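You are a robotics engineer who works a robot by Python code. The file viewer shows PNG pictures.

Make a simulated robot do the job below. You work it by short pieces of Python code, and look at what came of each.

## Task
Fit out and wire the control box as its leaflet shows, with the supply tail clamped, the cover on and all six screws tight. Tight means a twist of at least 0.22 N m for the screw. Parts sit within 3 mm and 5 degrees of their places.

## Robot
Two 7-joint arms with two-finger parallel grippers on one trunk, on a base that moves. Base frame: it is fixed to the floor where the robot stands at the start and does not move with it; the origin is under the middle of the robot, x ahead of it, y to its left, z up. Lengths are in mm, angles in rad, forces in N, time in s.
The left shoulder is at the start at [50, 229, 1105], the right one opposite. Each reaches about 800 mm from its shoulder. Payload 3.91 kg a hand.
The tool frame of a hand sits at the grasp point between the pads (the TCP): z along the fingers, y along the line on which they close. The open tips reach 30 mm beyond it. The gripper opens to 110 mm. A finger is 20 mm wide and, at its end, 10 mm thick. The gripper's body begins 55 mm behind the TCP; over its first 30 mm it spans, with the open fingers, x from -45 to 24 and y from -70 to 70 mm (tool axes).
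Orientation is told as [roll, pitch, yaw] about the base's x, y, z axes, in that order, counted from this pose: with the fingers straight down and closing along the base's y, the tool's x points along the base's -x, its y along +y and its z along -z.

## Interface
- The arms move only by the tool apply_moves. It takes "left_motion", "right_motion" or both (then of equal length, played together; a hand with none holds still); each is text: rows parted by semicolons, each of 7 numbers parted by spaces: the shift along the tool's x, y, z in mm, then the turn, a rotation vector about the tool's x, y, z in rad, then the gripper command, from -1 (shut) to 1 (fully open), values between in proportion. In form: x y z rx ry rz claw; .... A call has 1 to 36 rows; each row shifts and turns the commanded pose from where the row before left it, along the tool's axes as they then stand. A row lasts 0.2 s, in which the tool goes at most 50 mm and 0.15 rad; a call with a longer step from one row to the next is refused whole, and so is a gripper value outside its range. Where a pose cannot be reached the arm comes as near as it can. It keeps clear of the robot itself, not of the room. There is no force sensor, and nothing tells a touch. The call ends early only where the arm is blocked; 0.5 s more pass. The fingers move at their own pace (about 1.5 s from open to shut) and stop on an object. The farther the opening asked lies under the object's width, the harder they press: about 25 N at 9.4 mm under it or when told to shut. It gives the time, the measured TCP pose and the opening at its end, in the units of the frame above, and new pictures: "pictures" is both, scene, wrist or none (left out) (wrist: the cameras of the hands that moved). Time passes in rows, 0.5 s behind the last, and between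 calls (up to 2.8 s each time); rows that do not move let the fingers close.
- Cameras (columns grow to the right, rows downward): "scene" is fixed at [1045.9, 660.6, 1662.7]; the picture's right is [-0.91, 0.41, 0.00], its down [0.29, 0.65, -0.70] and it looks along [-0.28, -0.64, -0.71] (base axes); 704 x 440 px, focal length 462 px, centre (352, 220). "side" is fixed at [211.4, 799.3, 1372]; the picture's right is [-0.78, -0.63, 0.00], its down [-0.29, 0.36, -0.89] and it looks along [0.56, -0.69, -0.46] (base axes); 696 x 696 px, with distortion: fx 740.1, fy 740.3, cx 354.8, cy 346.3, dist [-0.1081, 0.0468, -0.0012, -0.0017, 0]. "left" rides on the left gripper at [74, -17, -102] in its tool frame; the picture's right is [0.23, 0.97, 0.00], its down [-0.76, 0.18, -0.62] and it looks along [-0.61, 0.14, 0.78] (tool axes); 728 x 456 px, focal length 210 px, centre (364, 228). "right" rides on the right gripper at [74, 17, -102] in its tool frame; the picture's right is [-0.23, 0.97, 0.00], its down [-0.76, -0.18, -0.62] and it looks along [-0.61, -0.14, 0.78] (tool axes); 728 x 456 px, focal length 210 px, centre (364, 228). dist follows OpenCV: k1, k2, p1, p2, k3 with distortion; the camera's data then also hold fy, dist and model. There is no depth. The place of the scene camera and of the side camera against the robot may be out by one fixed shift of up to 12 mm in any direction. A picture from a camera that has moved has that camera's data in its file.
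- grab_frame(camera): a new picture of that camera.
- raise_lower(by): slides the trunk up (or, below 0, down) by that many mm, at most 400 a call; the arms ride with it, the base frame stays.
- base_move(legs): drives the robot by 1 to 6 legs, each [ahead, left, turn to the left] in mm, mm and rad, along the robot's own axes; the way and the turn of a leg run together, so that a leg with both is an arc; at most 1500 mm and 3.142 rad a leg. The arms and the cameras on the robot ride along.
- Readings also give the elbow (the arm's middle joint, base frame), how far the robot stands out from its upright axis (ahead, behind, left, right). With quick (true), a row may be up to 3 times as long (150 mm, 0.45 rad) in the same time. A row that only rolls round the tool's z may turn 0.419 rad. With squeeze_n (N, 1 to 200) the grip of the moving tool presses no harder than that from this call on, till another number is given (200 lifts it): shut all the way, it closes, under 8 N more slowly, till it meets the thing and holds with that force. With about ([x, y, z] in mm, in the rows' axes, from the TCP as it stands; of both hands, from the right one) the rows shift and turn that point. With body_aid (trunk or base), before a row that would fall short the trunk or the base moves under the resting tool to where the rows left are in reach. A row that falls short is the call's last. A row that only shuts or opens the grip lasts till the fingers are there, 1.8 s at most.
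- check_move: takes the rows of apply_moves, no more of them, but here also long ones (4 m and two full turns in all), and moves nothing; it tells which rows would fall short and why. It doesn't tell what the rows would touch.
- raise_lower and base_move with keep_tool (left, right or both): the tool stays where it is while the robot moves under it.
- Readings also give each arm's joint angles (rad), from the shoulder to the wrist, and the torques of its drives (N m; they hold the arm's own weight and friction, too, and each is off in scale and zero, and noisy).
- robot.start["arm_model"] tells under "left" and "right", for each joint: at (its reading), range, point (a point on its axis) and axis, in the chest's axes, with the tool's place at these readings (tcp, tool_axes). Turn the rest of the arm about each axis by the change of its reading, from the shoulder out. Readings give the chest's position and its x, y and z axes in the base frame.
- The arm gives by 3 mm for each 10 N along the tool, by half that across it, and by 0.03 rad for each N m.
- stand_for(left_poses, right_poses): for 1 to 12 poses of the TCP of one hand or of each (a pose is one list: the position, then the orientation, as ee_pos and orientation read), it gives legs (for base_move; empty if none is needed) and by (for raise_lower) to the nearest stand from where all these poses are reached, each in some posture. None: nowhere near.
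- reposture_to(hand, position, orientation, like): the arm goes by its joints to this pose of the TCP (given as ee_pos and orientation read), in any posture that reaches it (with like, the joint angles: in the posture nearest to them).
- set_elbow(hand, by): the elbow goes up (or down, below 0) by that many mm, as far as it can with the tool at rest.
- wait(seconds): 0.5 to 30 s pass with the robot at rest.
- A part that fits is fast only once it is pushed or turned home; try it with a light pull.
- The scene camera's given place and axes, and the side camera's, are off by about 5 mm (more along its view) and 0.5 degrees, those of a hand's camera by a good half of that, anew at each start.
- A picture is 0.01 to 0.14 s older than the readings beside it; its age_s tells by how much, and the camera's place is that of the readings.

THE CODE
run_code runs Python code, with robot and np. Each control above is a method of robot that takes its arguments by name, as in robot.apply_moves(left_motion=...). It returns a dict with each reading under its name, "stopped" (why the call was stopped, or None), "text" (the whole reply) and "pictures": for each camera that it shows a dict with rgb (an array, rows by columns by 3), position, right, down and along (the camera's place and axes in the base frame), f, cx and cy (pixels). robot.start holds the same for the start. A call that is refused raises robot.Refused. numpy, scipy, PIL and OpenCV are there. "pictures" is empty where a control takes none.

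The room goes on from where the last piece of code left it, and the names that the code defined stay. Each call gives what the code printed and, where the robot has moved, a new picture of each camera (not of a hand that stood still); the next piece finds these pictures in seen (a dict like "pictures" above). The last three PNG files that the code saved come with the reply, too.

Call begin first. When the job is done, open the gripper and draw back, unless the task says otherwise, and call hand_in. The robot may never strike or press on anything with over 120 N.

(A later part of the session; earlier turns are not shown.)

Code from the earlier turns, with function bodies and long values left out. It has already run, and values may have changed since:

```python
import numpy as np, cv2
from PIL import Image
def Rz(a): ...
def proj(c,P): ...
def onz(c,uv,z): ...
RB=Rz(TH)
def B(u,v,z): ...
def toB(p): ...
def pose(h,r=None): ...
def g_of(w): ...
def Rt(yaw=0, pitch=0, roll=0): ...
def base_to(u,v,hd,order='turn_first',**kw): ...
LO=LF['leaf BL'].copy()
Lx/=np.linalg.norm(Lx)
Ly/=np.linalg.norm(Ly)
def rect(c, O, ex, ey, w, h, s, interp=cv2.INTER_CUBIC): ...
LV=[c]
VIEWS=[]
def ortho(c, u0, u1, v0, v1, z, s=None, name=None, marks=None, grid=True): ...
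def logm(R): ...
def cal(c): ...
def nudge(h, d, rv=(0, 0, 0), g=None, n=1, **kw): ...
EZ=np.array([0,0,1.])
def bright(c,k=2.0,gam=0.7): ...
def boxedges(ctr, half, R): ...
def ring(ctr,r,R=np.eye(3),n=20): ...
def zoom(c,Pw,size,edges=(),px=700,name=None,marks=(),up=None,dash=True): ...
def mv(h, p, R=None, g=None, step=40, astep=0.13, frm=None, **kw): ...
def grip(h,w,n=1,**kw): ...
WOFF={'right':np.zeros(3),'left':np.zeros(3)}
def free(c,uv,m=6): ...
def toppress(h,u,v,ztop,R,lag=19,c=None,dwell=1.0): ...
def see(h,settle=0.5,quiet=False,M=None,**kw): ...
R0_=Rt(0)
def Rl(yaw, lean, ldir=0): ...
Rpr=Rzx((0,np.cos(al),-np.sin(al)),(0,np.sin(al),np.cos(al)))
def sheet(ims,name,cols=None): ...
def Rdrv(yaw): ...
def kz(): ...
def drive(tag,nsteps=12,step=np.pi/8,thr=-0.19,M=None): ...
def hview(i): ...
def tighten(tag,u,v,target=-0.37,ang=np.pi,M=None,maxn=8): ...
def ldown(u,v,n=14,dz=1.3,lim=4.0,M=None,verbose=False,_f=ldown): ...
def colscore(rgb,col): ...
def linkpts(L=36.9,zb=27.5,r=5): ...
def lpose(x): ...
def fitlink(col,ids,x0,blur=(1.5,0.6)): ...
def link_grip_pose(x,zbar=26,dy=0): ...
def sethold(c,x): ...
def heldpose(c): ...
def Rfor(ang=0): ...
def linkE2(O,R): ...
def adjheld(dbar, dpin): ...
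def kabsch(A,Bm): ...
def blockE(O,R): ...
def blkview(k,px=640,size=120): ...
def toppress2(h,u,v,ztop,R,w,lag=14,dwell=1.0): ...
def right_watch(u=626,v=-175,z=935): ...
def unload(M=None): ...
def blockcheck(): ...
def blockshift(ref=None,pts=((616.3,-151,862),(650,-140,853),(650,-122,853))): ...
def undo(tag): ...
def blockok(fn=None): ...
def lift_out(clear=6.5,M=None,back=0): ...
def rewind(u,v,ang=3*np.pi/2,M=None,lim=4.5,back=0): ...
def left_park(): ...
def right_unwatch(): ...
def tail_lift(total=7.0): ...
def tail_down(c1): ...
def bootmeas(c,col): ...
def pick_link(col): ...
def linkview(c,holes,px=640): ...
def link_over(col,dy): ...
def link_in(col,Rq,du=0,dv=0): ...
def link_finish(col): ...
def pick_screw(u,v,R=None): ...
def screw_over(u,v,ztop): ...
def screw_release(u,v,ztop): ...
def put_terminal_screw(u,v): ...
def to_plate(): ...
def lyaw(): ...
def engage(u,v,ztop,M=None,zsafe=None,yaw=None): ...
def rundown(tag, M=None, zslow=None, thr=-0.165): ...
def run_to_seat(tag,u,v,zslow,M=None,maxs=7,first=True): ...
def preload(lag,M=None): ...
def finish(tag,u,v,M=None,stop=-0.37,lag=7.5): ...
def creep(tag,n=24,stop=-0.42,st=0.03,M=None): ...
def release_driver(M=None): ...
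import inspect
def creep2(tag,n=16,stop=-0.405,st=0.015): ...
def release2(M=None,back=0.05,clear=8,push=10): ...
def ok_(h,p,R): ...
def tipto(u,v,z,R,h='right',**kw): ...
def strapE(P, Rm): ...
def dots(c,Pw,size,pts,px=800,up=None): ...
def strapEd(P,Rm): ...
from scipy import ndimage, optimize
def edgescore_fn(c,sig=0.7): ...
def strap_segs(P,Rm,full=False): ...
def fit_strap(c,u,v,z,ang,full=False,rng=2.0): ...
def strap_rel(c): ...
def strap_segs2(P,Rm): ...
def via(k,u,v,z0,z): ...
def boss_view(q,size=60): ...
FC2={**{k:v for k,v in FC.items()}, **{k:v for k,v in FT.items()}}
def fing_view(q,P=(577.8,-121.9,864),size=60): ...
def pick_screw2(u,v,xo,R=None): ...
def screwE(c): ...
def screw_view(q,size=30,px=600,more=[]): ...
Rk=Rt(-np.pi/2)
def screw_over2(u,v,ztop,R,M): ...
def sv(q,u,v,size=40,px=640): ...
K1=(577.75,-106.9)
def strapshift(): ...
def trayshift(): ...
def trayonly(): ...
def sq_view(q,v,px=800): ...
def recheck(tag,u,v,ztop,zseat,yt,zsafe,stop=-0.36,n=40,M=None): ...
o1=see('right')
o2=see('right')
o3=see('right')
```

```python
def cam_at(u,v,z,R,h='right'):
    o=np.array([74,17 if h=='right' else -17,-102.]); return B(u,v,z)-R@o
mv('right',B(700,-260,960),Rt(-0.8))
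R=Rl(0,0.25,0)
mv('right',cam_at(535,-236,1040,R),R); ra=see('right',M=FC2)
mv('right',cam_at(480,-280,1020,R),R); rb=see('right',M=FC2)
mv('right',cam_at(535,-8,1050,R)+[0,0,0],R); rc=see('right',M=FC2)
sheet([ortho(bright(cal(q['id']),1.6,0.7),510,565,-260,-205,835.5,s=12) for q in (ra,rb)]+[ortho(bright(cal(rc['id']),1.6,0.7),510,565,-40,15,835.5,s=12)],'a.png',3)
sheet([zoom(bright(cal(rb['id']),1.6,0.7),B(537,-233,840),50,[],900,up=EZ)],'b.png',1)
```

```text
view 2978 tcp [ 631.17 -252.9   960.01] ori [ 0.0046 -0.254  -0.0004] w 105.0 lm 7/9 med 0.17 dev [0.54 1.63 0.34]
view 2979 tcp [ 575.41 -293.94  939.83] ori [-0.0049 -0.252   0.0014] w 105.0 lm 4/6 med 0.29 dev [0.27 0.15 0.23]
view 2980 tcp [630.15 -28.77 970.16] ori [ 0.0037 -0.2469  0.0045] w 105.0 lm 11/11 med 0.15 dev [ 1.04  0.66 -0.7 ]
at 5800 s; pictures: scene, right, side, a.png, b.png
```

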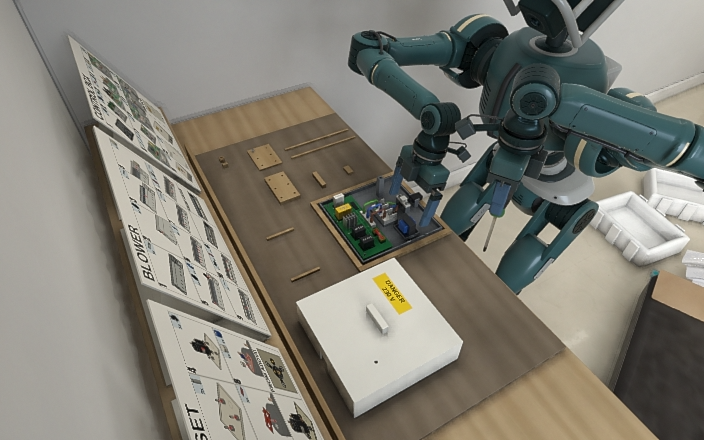

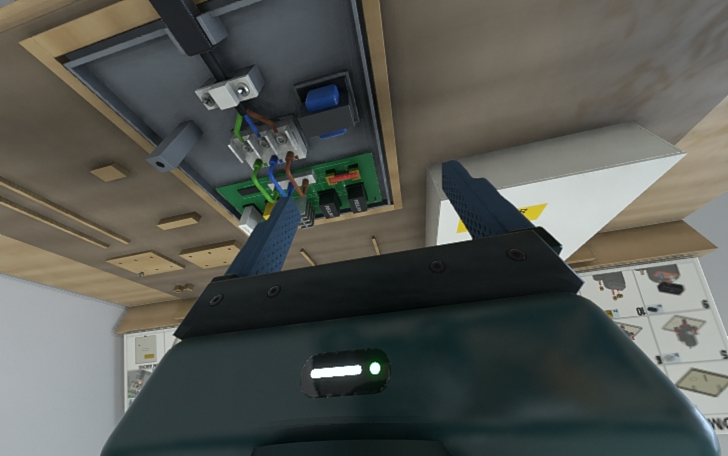

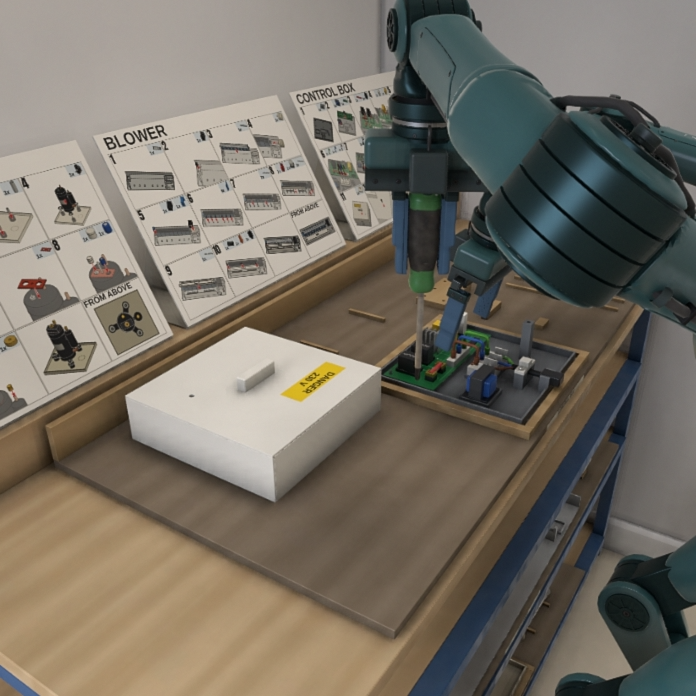

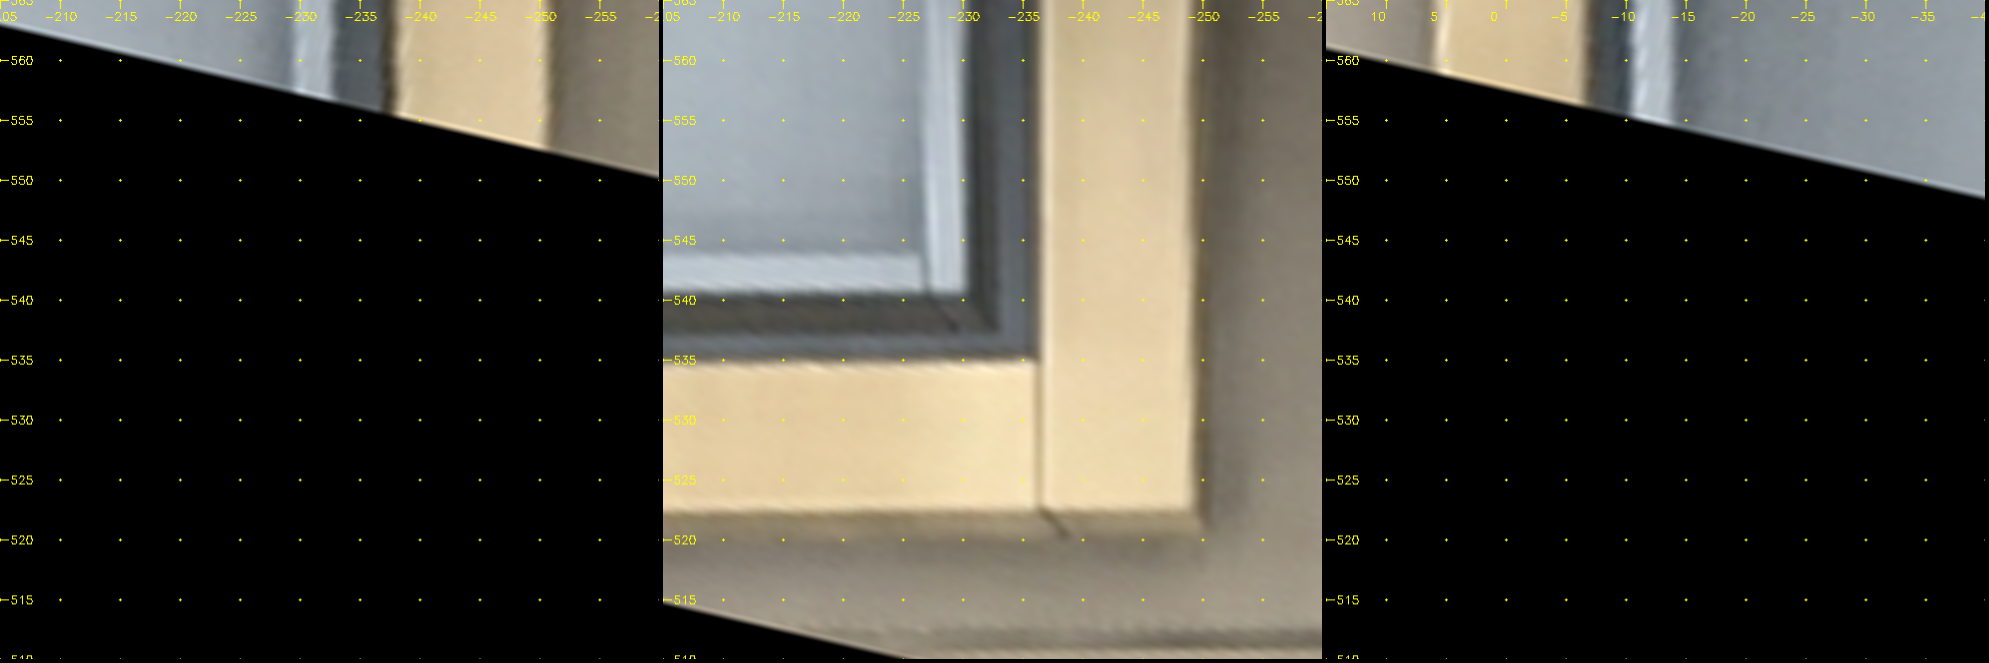

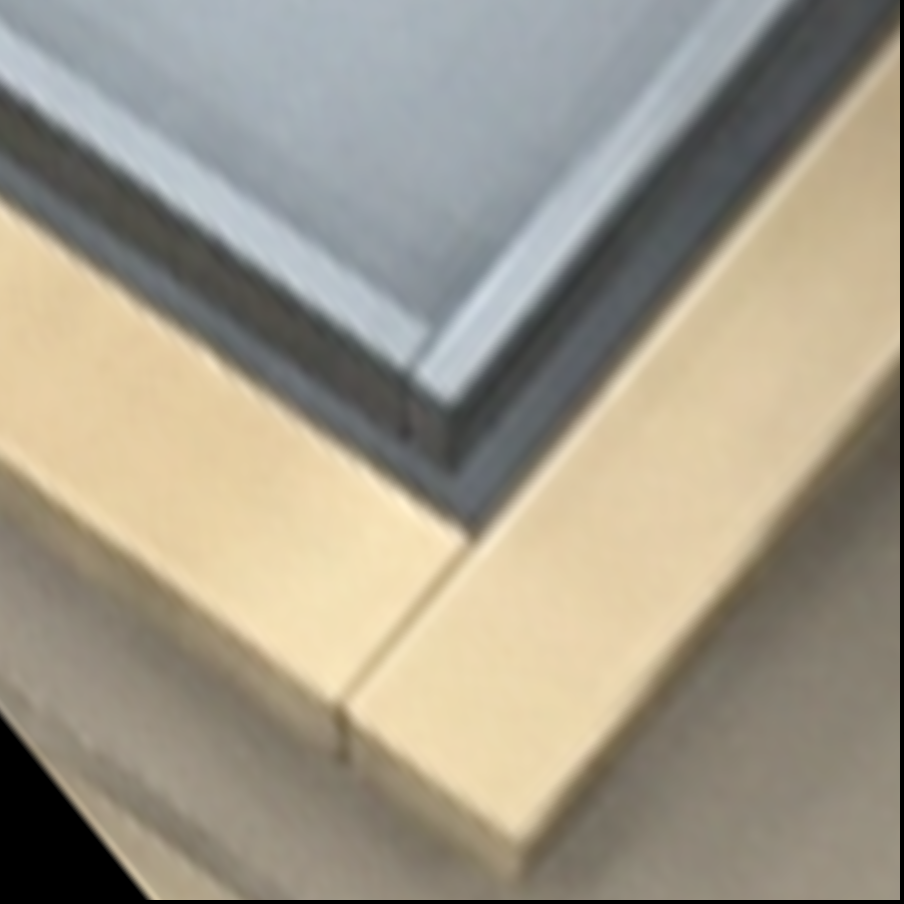

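```python
mv('right',B(600,-250,1060),Rt(-np.pi/2))
sc=robot.grab_frame(camera='scene')['pictures']['scene']
for nm,px,z in (('black box floor l',(612,410),0),('black box top l',(653,275),600),('black box top l',(653,275),400),('tray',(610,230),0),('tray2',(650,265),0)):
    print(nm,z,toB(onz(sc,np.array(px,float),z)).round(0))
r=robot.wait(seconds=0.5); print(r['text'][:1500])
```

```text
black box floor l 0 [-36. 432.   0.]
black box top l 600 [-52. 273. 600.]
black box top l 400 [-271.  222.  400.]
tray 0 [-773. -165.    0.]
tray2 0 [-748.   75.    0.]
t: 5803.9
left_ee_pos: [578.4, 229.9, 1129.1]
left_orientation: [0.002, 0.005, 2.214]
left_gripper_width: 29.1
left_joint angles: [2.423, 0.937, -1.944, 1.836, -1.014, 1.765, -0.175]
left_joint torques: [8.72, -5.44, 4.65, -2.41, 0.0, 0.24, -0.07]
left_elbow: [352.2, 418.4, 1248.2]
right_ee_pos: [623.7, -186.0, 1060.1]
right_orientation: [0.004, 0.001, -1.472]
right_gripper_width: 105.0
right_joint angles: [1.885, 0.773, -1.464, 1.955, -1.237, 1.782, -0.335]
right_joint torques: [10.83, -1.2, 5.81, -2.6, 0.03, 0.05, -0.13]
right_elbow: [538.0, -462.9, 1180.3]
trunk travel left (down, up): [-323.0, 180.0]
robot x, y, heading: [219.1, -66.3, 0.106]
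stands out: [467.0, 295.0, 538.0, 492.0]
chest position: [218.6, -66.6, 1104.9]
chest axes: [[0.9942, 0.1072, -0.0001], [-0.1072, 0.9942, 0.0], [0.0001, 0.0001, 1.0]]
at 5804 s; pictures: scene, right, side
```

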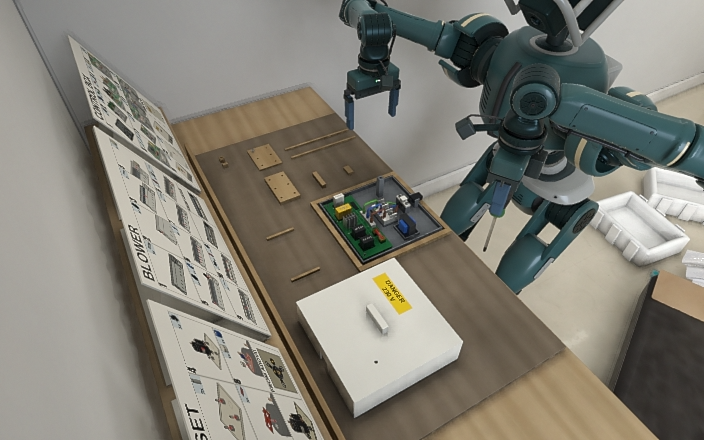

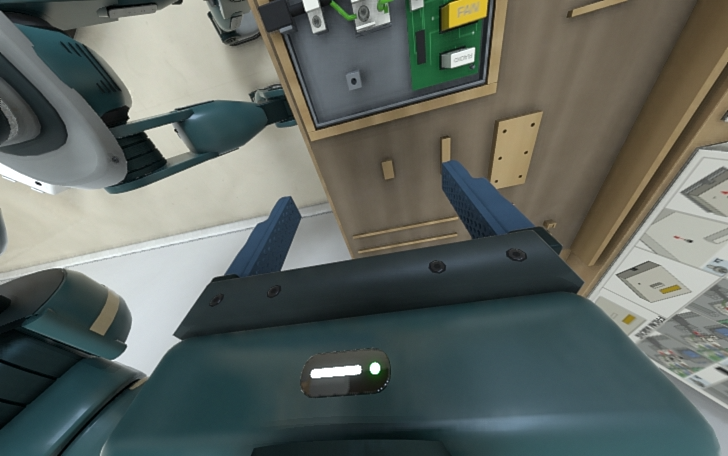

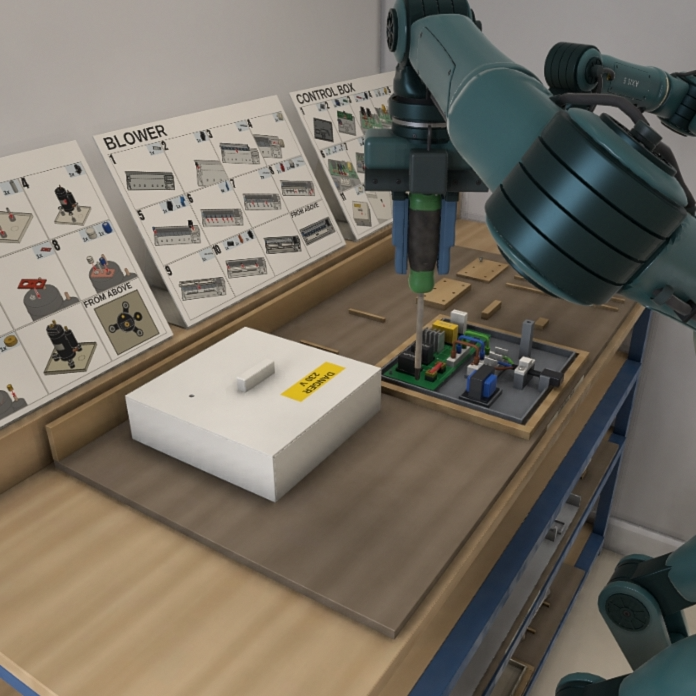

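```python
p,R=pose('left')
mv('left',B(520,260,1150),Rdrv(1.9),step=30); la=see('left',M={})
mv('left',B(470,420,1150),Rdrv(2.2),step=30); lb=see('left',M={})
Image.fromarray(np.vstack([cv2.resize(VIEWS[q['id']]['rgb'],None,fx=1.8,fy=1.8,interpolation=cv2.INTER_CUBIC)[:600] for q in (la,lb)])).save('a.png')
sheet([ortho(cal(q['id']),-700,600,-200,1400,0,s=0.6,grid=False) for q in (la,lb)],'b.png',2)
```

```text
view 2981 tcp [ 519.25  261.03 1153.06] ori [0.0021 0.002  1.9052] w 29.1 
!! None ['left hand out of reach, approached as far as the arm can: row 1 (row 1: joint 1, 6 at its end (1 is at the shoulder); short by 5.0 mm and 0.0 rad)']
view 2982 tcp [ 513.32  282.46 1150.55] ori [0.0017 0.0023 1.9388] w 29.1
at 5808 s; pictures: scene, left, side, a.png, b.png
```

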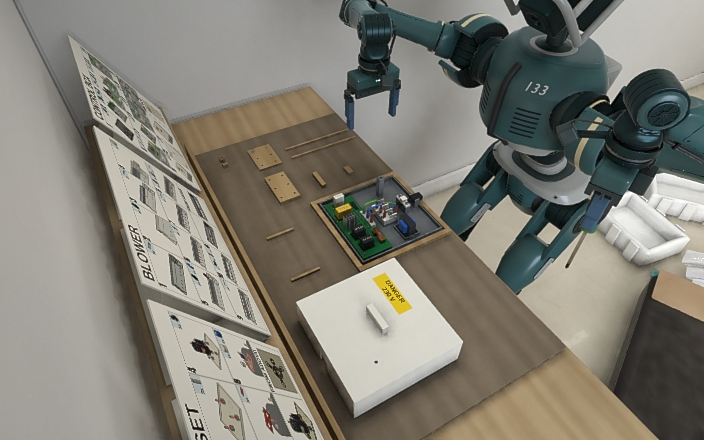

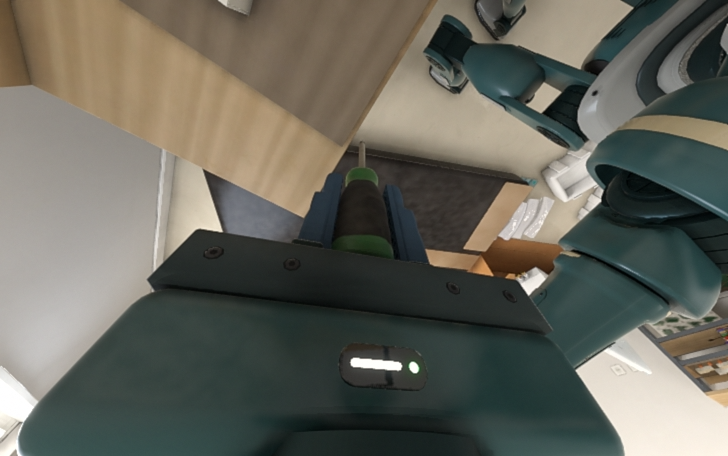

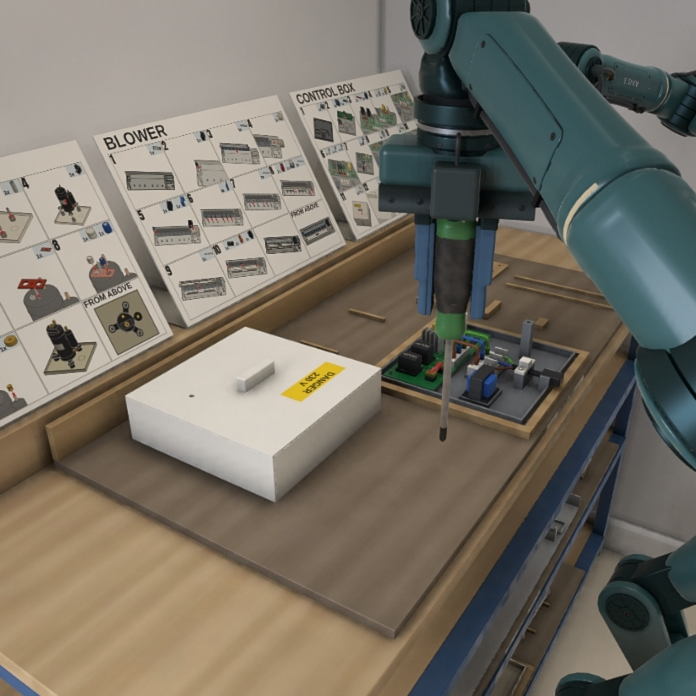

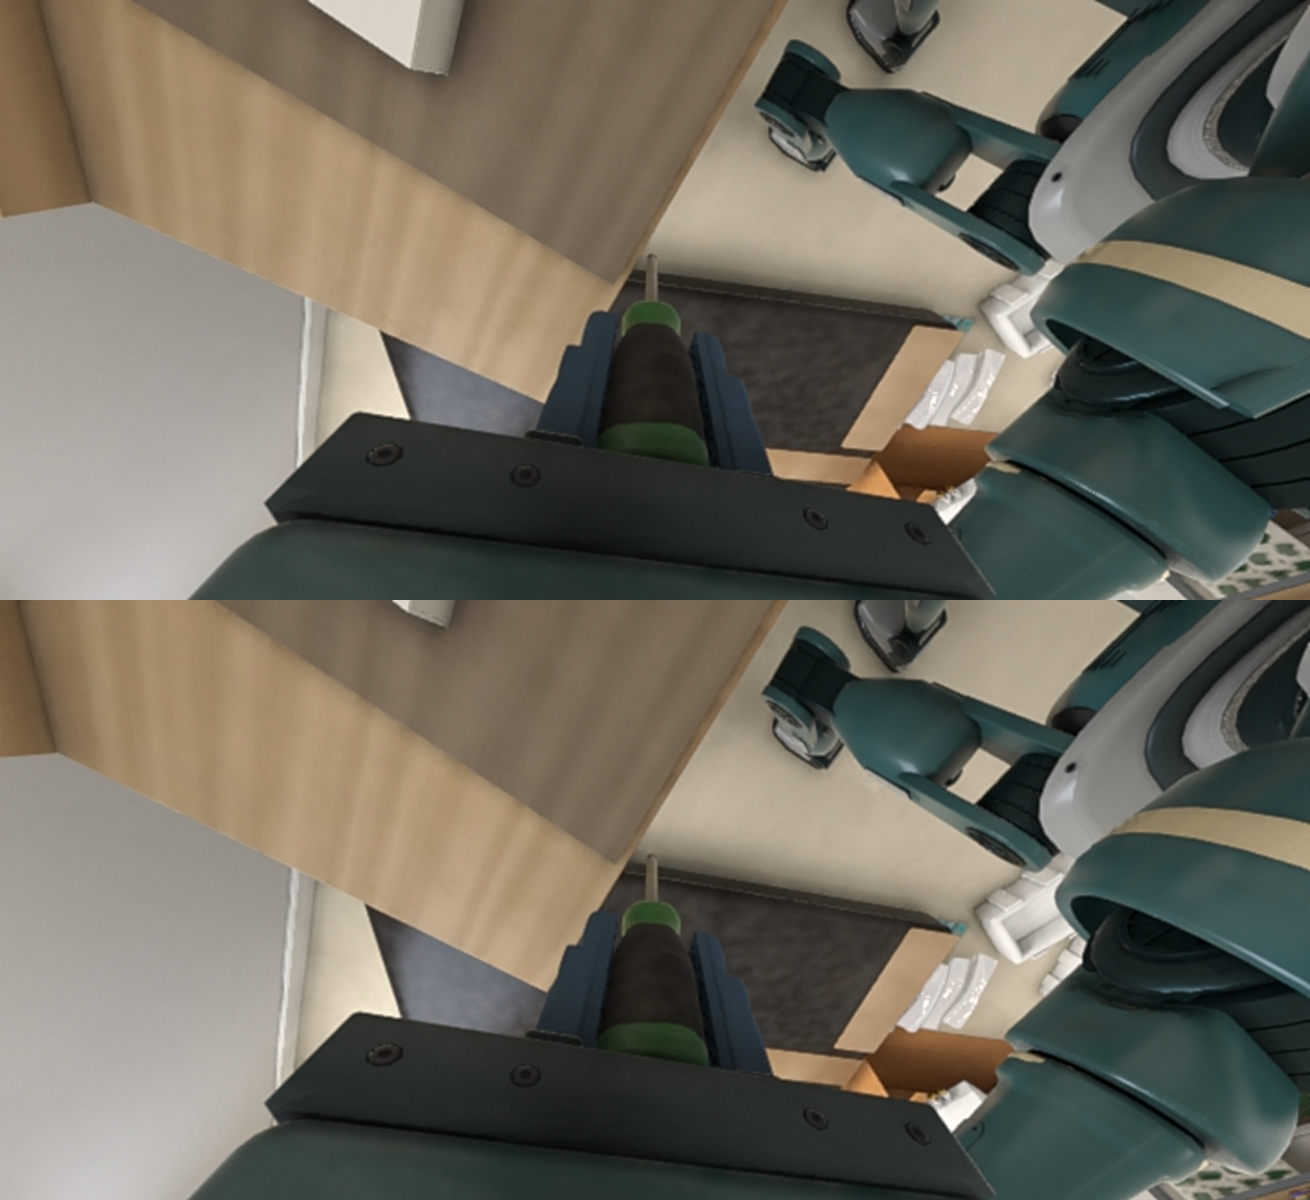

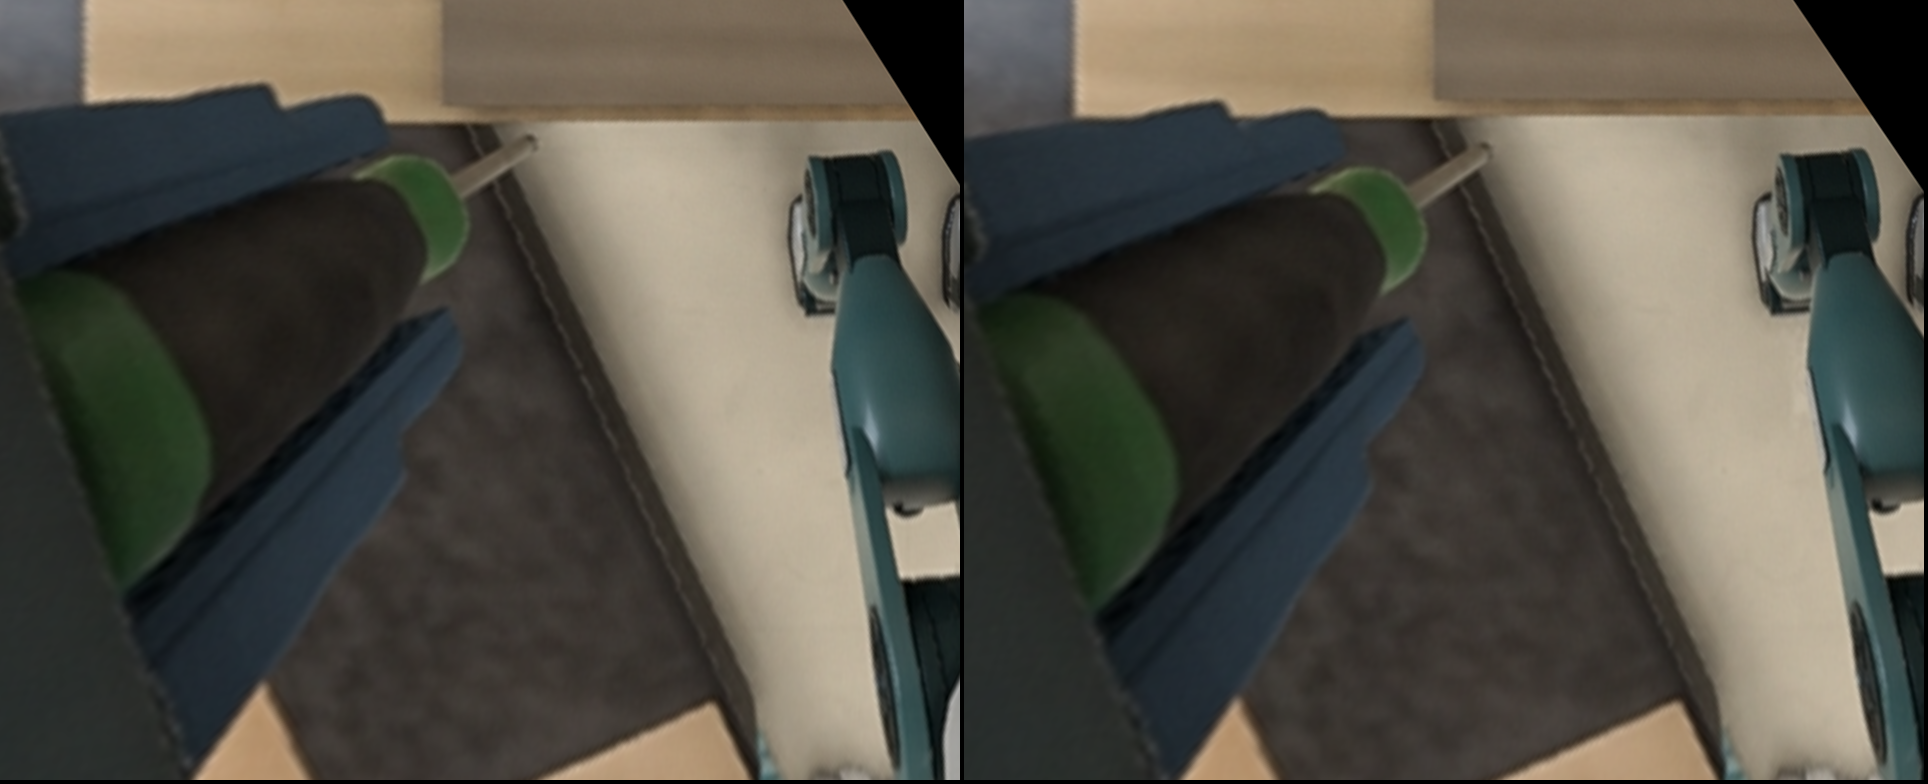

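```python
mv('left',B(600,200,1140),Rdrv(1.2),step=30)
mv('right',B(600,-280,1040),Rt(-np.pi/2))
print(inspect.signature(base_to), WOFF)
r=base_to(205,262,0)
print(robot.wait(seconds=0.5)['text'].split('trunk travel')[1])
```

```text
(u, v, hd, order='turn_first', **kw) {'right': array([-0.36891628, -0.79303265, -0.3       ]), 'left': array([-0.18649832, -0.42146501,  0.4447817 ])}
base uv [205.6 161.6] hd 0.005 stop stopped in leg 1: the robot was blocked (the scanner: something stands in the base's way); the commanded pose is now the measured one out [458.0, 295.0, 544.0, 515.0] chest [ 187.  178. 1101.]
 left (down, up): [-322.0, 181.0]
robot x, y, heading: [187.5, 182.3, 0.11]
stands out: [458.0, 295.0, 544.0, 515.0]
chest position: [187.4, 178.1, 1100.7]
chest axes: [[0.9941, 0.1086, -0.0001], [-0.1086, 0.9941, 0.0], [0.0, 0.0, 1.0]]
at 5818 s; pictures: scene, right, left, side
```

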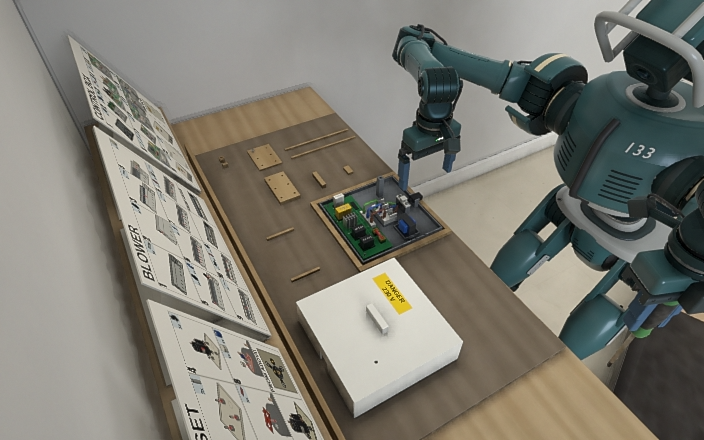

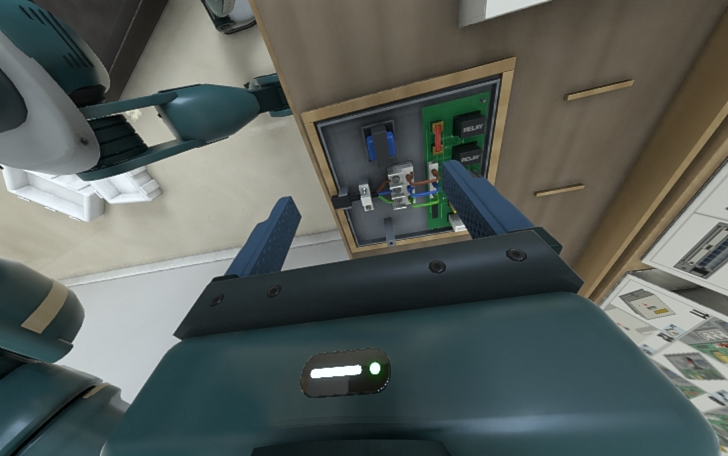

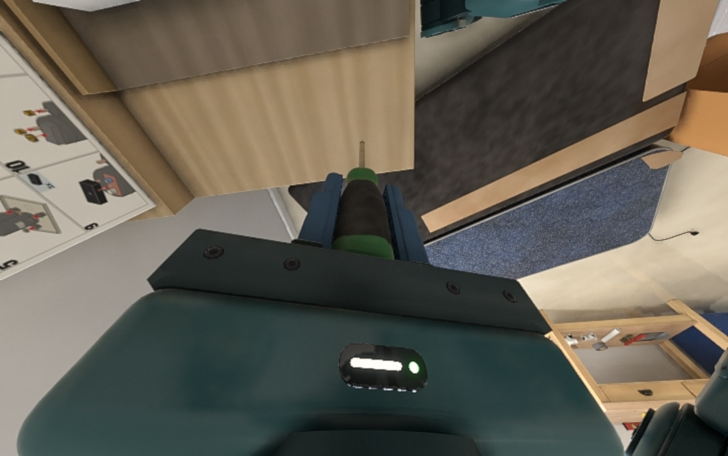

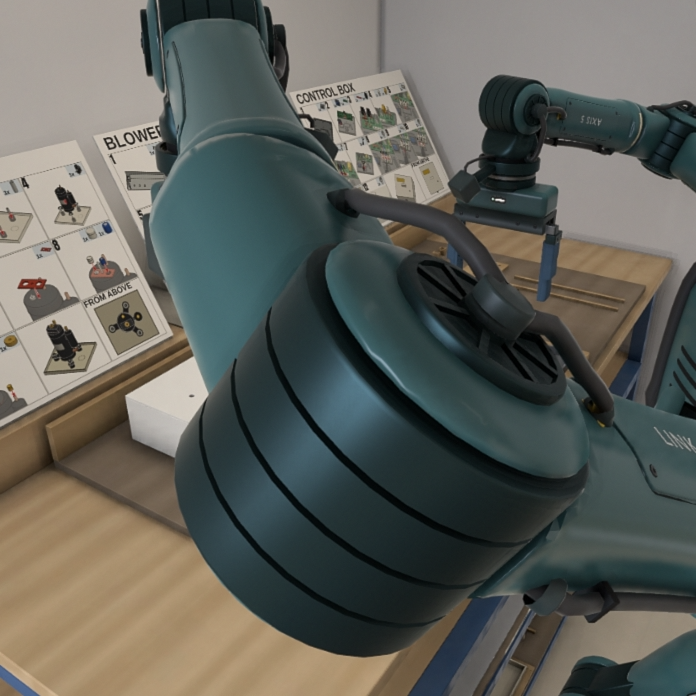

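```python
r=base_to(203,140,0)
r=base_to(203,140,0.3)
print(robot.wait(seconds=0.5)['text'].split('trunk travel')[1])
print(toB(pose('right')[0]),toB(pose('left')[0]))
for z in (930,1015):
    print(z,ok_('right',B(833,158,z),Rt(-np.pi/2)))
```

```text
base uv [208.1 136. ] hd -0.002 stop None out [458.0, 295.0, 544.0, 515.0] chest [ 188.  157. 1102.]
base uv [199.  142.3] hd 0.297 stop None out [457.0, 295.0, 545.0, 514.0] chest [ 181.  161. 1102.]
 left (down, up): [-322.0, 181.0]
robot x, y, heading: [183.5, 162.1, 0.402]
stands out: [458.0, 295.0, 544.0, 515.0]
chest position: [181.6, 159.1, 1101.9]
chest axes: [[0.9214, 0.3886, -0.0001], [-0.3886, 0.9214, 0.0], [0.0001, 0.0, 1.0]]
[ 625.88206946   68.07800763 1037.5       ] [ 488.18938413  529.55072016 1138.2       ]
930 every row is in reach
1015 every row is in reach
at 5822 s; pictures: scene, right, left, side
```

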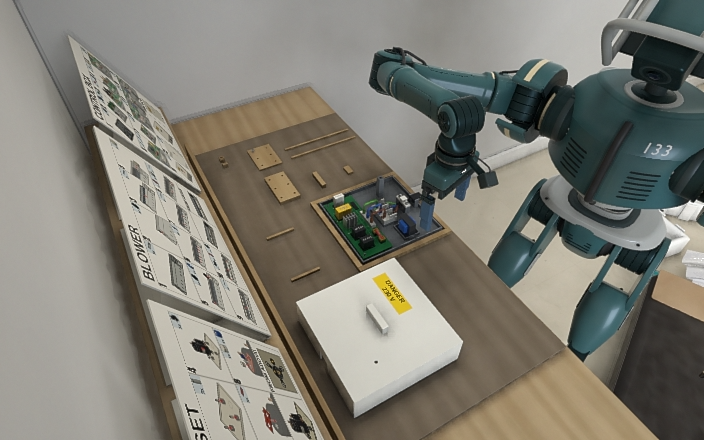

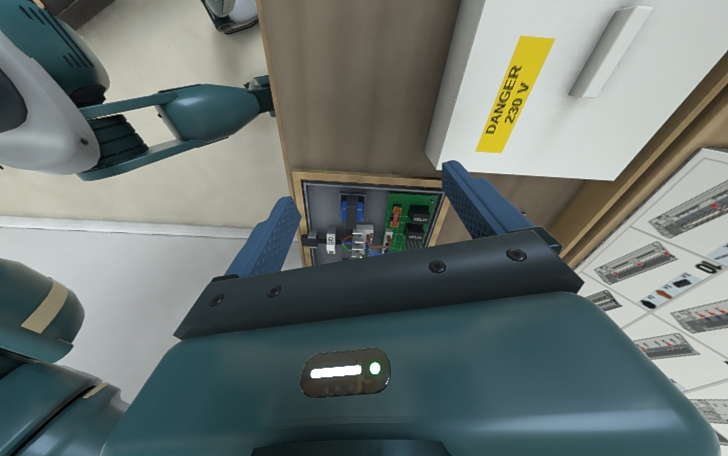

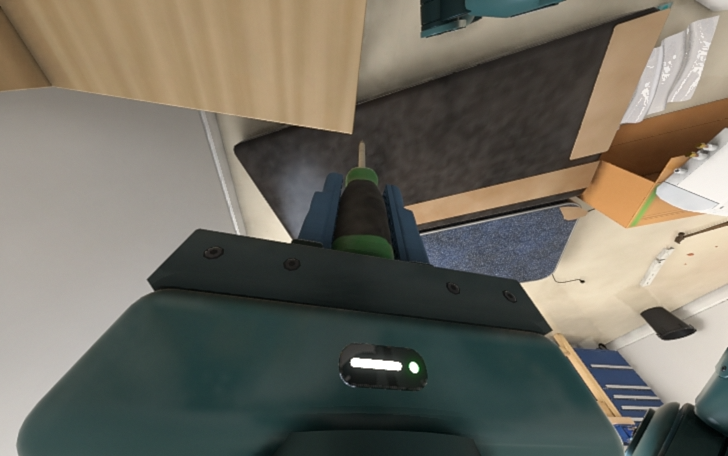

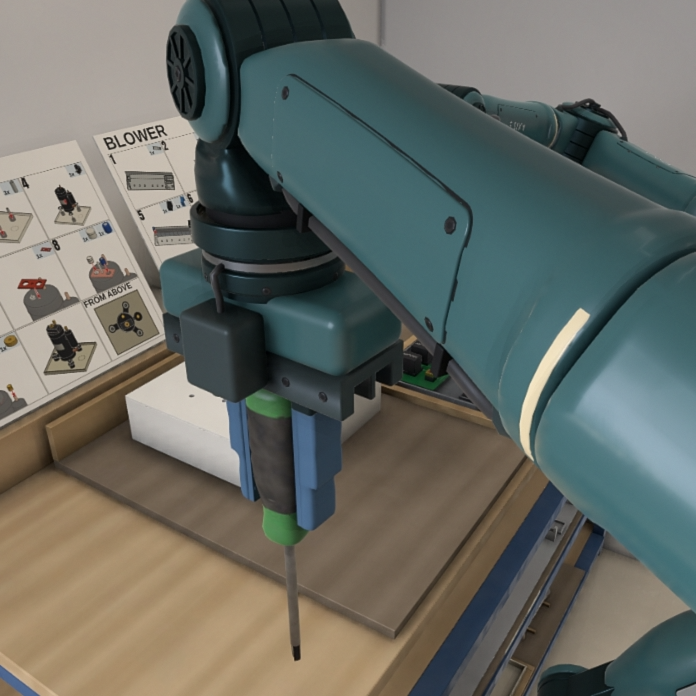

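```python
mv('right',B(760,120,1030),Rt(-0.8),g=g_of(60))
mv('right',B(740,150,1040),Rl(0,0.35,0)); w1=see('right',M={})
mv('right',B(800,100,1030),Rl(-np.pi/2,0.0,0)); w2=see('right')
mv('right',B(833,158,1010),Rk); w3=see('right')
mv('right',B(833,158,965),Rk); w4=see('right')
sheet([ortho(cal(q['id']),690,980,10,300,897,s=3.3) for q in (w1,w2,w3,w4)],'a.png',2)
```

```text
view 2983 tcp [ 738.58  149.69 1042.75] ori [-0.0056 -0.3525  0.0015] w 59.7 
view 2984 tcp [ 798.84   98.72 1029.54] ori [-0.0042  0.0003 -1.5747] w 59.7 lm 1/1 med 0.08 dev [-0.56  0.22  0.01]
   (no landmarks)
view 2985 tcp [ 831.61  155.08 1010.63] ori [ 0.0021  0.0082 -1.5741] w 59.7 
   (no landmarks)
view 2986 tcp [833.11 157.9  965.01] ori [-0.0014 -0.     -1.564 ] w 59.7
at 5834 s; pictures: scene, right, side, a.png
```

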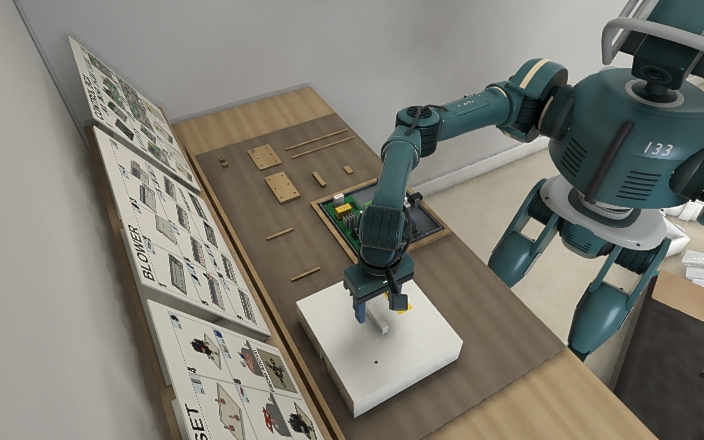

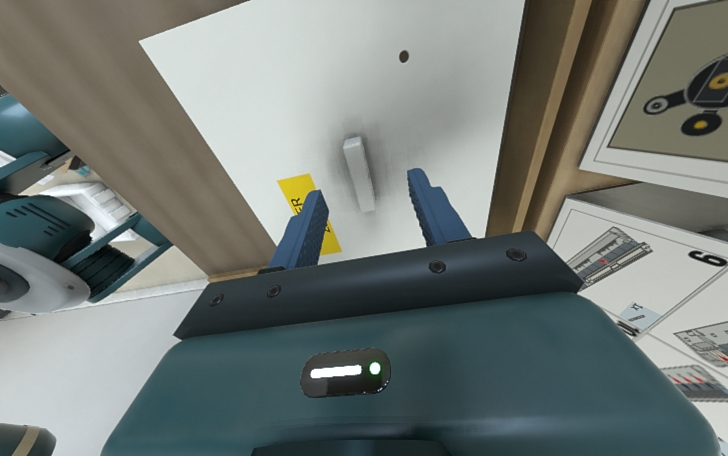

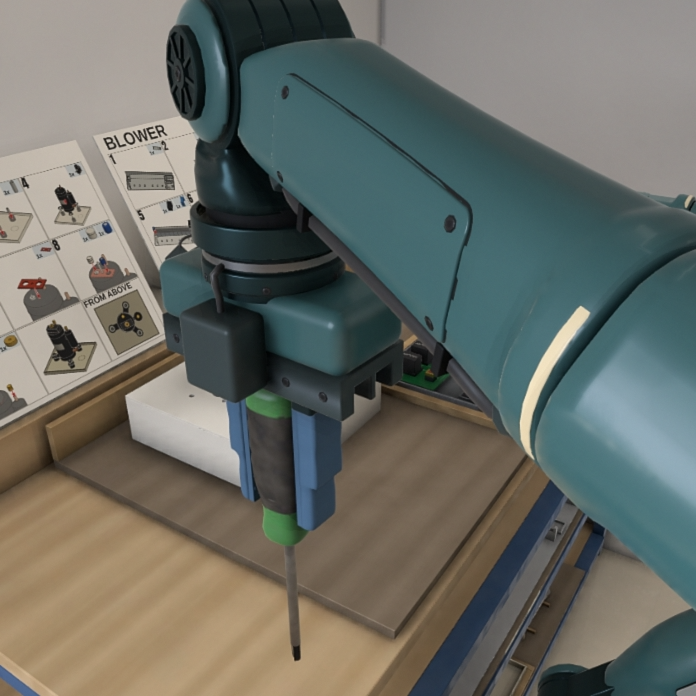

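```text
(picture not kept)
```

```python
def edge_obs(c,A,Bp,srch=3.0,step=6.0,sign=0,minc=3.0,usefree=True,m=3):
    # returns fractions t along A->B and observed pixels on the strongest edge near the projected line
    if 'lin' not in c: c['lin']=ndimage.spline_filter(ndimage.gaussian_filter((c['rgb'].astype(np.float32)).mean(2),0.5),3)
    g=c['lin']; H_,W_=g.shape
    L=np.linalg.norm(Bp-A); n=max(3,int(L/step)); ts=(np.arange(n)+.5)/n; out=[]
    s=np.arange(-srch-1,srch+1.01,0.1)
    for t in ts:
        P=A+(Bp-A)*t
        if (P-c['position'])@c['along']<20: continue
        uv=proj(c,P)[0]; d=proj(c,P+(Bp-A)/L)[0]-uv; sc=np.linalg.norm(d); d/=sc; nn=np.array([-d[1],d[0]])
        if not(srch+2<uv[0]<W_-srch-3 and srch+2<uv[1]<H_-srch-3): continue
        if usefree and 'hand' in c and not free(c,uv,m): continue
        w=np.linspace(-1,1,5)*min(step*sc*0.5,3)
        X=uv[None,None]+s[None,:,None]*nn+w[:,None,None]*d
        pr=ndimage.map_coordinates(g,[X[...,1],X[...,0]],order=3,prefilter=False).mean(0)
        dp=(pr[10:]-pr[:-10]); ss=s[5:-5]; a=np.abs(dp) if sign==0 else sign*dp
        a=np.where(np.abs(ss)<=srch,a,0); k=a.argmax()
        if a[k]<minc or abs(ss[k])>srch-0.15: continue
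        out.append((t,uv+ss[k]*nn))
    return out
def fit_edges(items,x0,scale,srch=(4,2,1.5),prior=None,verbose=True,**kw):
    # items: list of (cam, segs(x)->[(A,B)])  or (cam(x), segs(x))
    x=np.array(x0,float); scale=np.array(scale,float)
    for sr in srch:
        obs=[]
        for j,(c,fn) in enumerate(items):
            cc=c(x) if callable(c) else c
            for i,(A,Bp) in enumerate(fn(x)):
                o=edge_obs(cc,A,Bp,sr,**kw)
                if len(o)>=2: obs.append((j,i,np.array([a for a,b in o]),np.array([b for a,b in o])))
        def res(y,split=False):
            xx=y*scale; S=[fn(xx) for c,fn in items]; C=[c(xx) if callable(c) else c for c,fn in items]; r=[]
            for j,i,t,q in obs:
                A,Bp=S[j][i]; P=A+(Bp-A)*t[:,None]; uv=proj(C[j],P); d=proj(C[j],P+(Bp-A)*1e-3)-uv; d/=np.linalg.norm(d,axis=1)[:,None]
                r.append((q-uv)[:,0]*-d[:,1]+(q-uv)[:,1]*d[:,0])
            if split: return r
            if prior is not None: r.append((xx-np.array(x0))/np.array(prior)*0.3)
            return np.concatenate(r)
        sol=optimize.least_squares(res,x/scale,loss='cauchy',f_scale=0.3); x=sol.x*scale
    rr=res(sol.x,True)
    if verbose: print('  edges',' '.join('%d.%d:%d(%+.2f)'%(j,i,len(t),np.median(r)) for (j,i,t,q),r in zip(obs,rr)),'mad %.2f'%np.median(np.abs(np.concatenate(rr))))
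    return x
def cover_segs(P,Rm,cam=None,h=115,H=63,top_only=False):
    q=[(-h,-h),(h,-h),(h,h),(-h,h)]; S=[]; W=lambda x,y,z:P+Rm@np.array([x,y,z],float)
    cp=Rm.T@(cam['position']-P) if cam is not None else None
    vis=[cp[1]<-h,cp[0]>h,cp[1]>h,cp[0]<-h] if cp is not None else [True]*4
    for i in range(4):
        a,b=q[i],q[(i+1)%4]; S.append((W(*a,H),W(*b,H)))
    if not top_only:
        for i in range(4):
            a,b=q[i],q[(i+1)%4]
            if vis[i]:
                if i==3: S+=[(W(-h,h,0),W(-h,16,0)),(W(-h,-16,0),W(-h,-h,0))]
                else: S.append((W(*a,0),W(*b,0)))
            if vis[i]!=vis[i-1]: S.append((W(*a,1),W(*a,H-1)))
    return S
def cover_all(P,Rm):
    W=lambda x,y,z:P+Rm@np.array([x,y,z],float)
    return boxedges(W(0,0,31.5),[115,115,31.5],Rm)+boxedges(W(0,0,72),[7,30,9],Rm)+ring(W(-45,-70,63),3,Rm)+[(W(44,-10,63),W(76,-10,63)),(W(76,-10,63),W(76,90,63)),(W(76,90,63),W(44,90,63)),(W(44,90,63),W(44,-10,63))]
ks=[cal(q['id']) for q in (w1,w2,w3,w4)]
for k in ks:
    x=fit_edges([(k,lambda x,k=k:cover_segs(B(*x[:3]),RB@Rz(np.pi+x[3]),k))],[829.4,156.5,831,0],[1,1,1,0.01]); print(k['id'],x.round(3))
x=fit_edges([(k,lambda x,k=k:cover_segs(B(*x[:3]),RB@Rz(np.pi+x[3]),k,h=x[4],H=x[5])) for k in ks],[829.4,156.5,831,0,115,63],[1,1,1,0.01,1,1]); print(x.round(3))
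PC=B(*x[:2],831); RC=RB@Rz(np.pi+x[3])
sheet([zoom(k,PC+[0,0,72],130,[cover_all(PC,RC)],900) for k in (ks[0],ks[3])],'a.png',2)
```

```text
edges 0.0:35(-0.00) 0.1:38(-0.09) 0.2:23(+0.01) 0.3:24(-0.00) 0.4:35(+0.30) 0.5:7(+0.20) 0.6:10(-0.20) mad 0.10
2983 [830.402 155.855 831.1     0.002]
  edges 0.1:28(-0.00) 0.2:28(-0.00) 0.3:22(-0.00) mad 0.01
2984 [828.767 158.047 830.022   0.002]
  edges 0.0:15(-0.00) 0.1:28(+0.09) 0.2:21(-0.10) 0.3:30(-0.00) mad 0.09
2985 [828.476 156.827 830.662   0.002]
  edges 0.0:12(+0.00) 0.1:28(+0.07) 0.3:28(+0.00) mad 0.08
2986 [829.094 155.937 830.217   0.003]
  edges 0.0:34(-0.09) 0.1:37(-0.00) 0.2:23(+0.45) 0.3:23(+0.08) 0.4:34(+0.01) 0.5:7(+0.19) 0.6:10(+0.24) 1.1:27(-0.14) 1.2:8(-1.35) 1.3:22(-0.32) 2.1:27(+0.15) 2.2:21(-0.85) 2.3:30(-0.02) 3.0:12(+0.25) 3.1:19(-1.06) 3.3:27(+0.17) mad 0.15
[828.719 156.257 832.341   0.002 113.886  63.447]
at 5834 s; pictures: a.png
```

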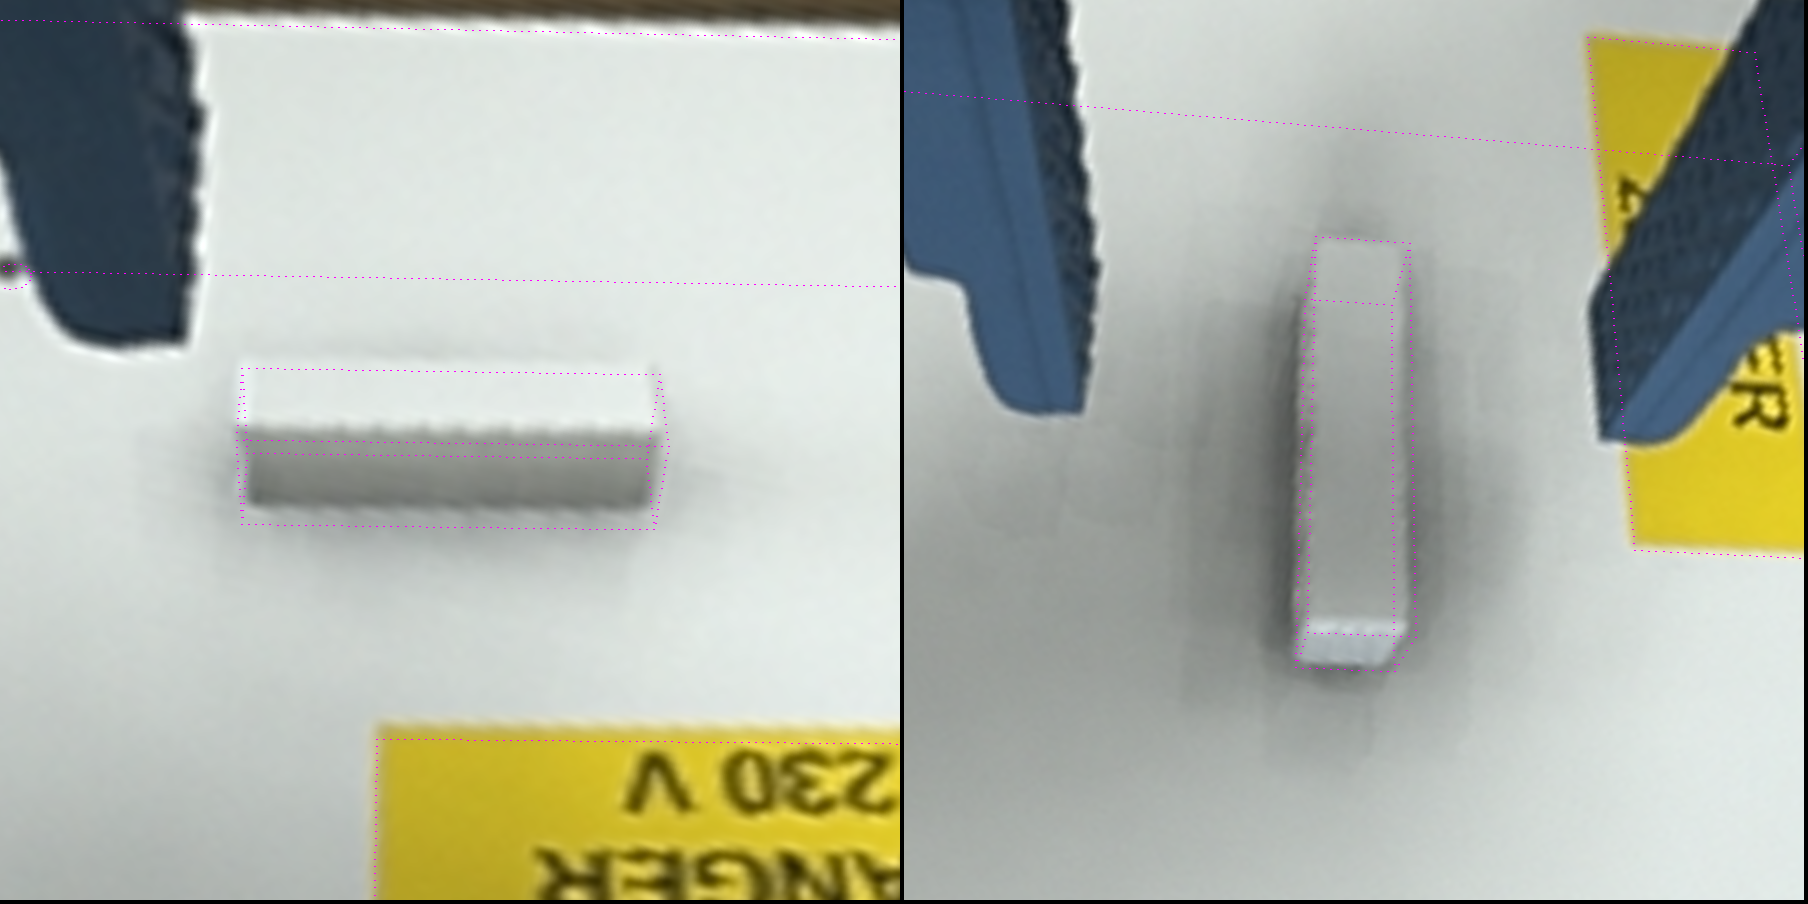

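```python
def cover_marks(P,Rm):
    W=lambda x,y,z=63:P+Rm@np.array([x,y,z],float)
    S=[(W(44,-10),W(76,-10)),(W(76,-10),W(76,90)),(W(76,90),W(44,90)),(W(44,90),W(44,-10))]
    return S
def fit_cover_top(k,x0):
    return fit_edges([(k,lambda x:cover_segs(B(*x[:3]),RB@Rz(np.pi+x[3]),k,top_only=True)+cover_marks(B(*x[:3]),RB@Rz(np.pi+x[3])))],x0,[1,1,1,0.01],verbose=False,step=4)
grip('right',30,squeeze_n=200)
xc=np.array([829.1,156,830.5,0.002])
for zt in (45,20,8,3.5,3.5,3.5):
    q=see('right',M={},quiet=True); k=cal(q['id']); xc=fit_cover_top(k,xc)
    tip=toB(k['tcp']+k['R']@[0,0.0,31.]); e=np.array([xc[0],xc[1],xc[2]+63+zt])-tip
    er=toB(logm((RB@Rz(xc[3])@RB.T@Rk)@k['R'].T)); print(xc.round(3),e.round(2),er.round(4))
    if zt==3.5 and np.abs(e).max()<0.7 and np.abs(er).max()<0.005: break
    nudge('right',e*np.where(np.abs(e)<1.5,0.75,1),rv=np.where(np.abs(er)>0.004,er*0.7,0),n=3)
cpre=see('right',M={})
PC=B(*xc[:3]); RC=RB@Rz(np.pi+xc[3])
sheet([zoom(cal(cpre['id']),PC+[0,0,72],110,[cover_all(PC,RC)],900)],'a.png',1)
```

```text
[829.289 156.283 830.063   0.003] [-4.99 -1.48  4.29] [ 0.0033  0.0058 -0.0049]
[829.455 157.168 830.297   0.001] [  1.35  -1.23 -25.16] [-0.0003 -0.0016  0.0036]
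[829.662 156.593 830.89    0.002] [  1.16  -0.38 -11.37] [-0.0002 -0.0022  0.0036]
[829.118 157.24  831.509  -0.   ] [ 0.67 -0.3  -4.83] [-0.0008 -0.0022  0.0033]
[829.1   157.019 830.424   0.001] [-0.37  0.24 -0.07] [-0.0007 -0.0019  0.0033]
view 2992 tcp [829.53 156.75 928.04] ori [-0.0019  0.0007 -1.5736] w 30.5
at 5842 s; pictures: scene, right, side, a.png
```

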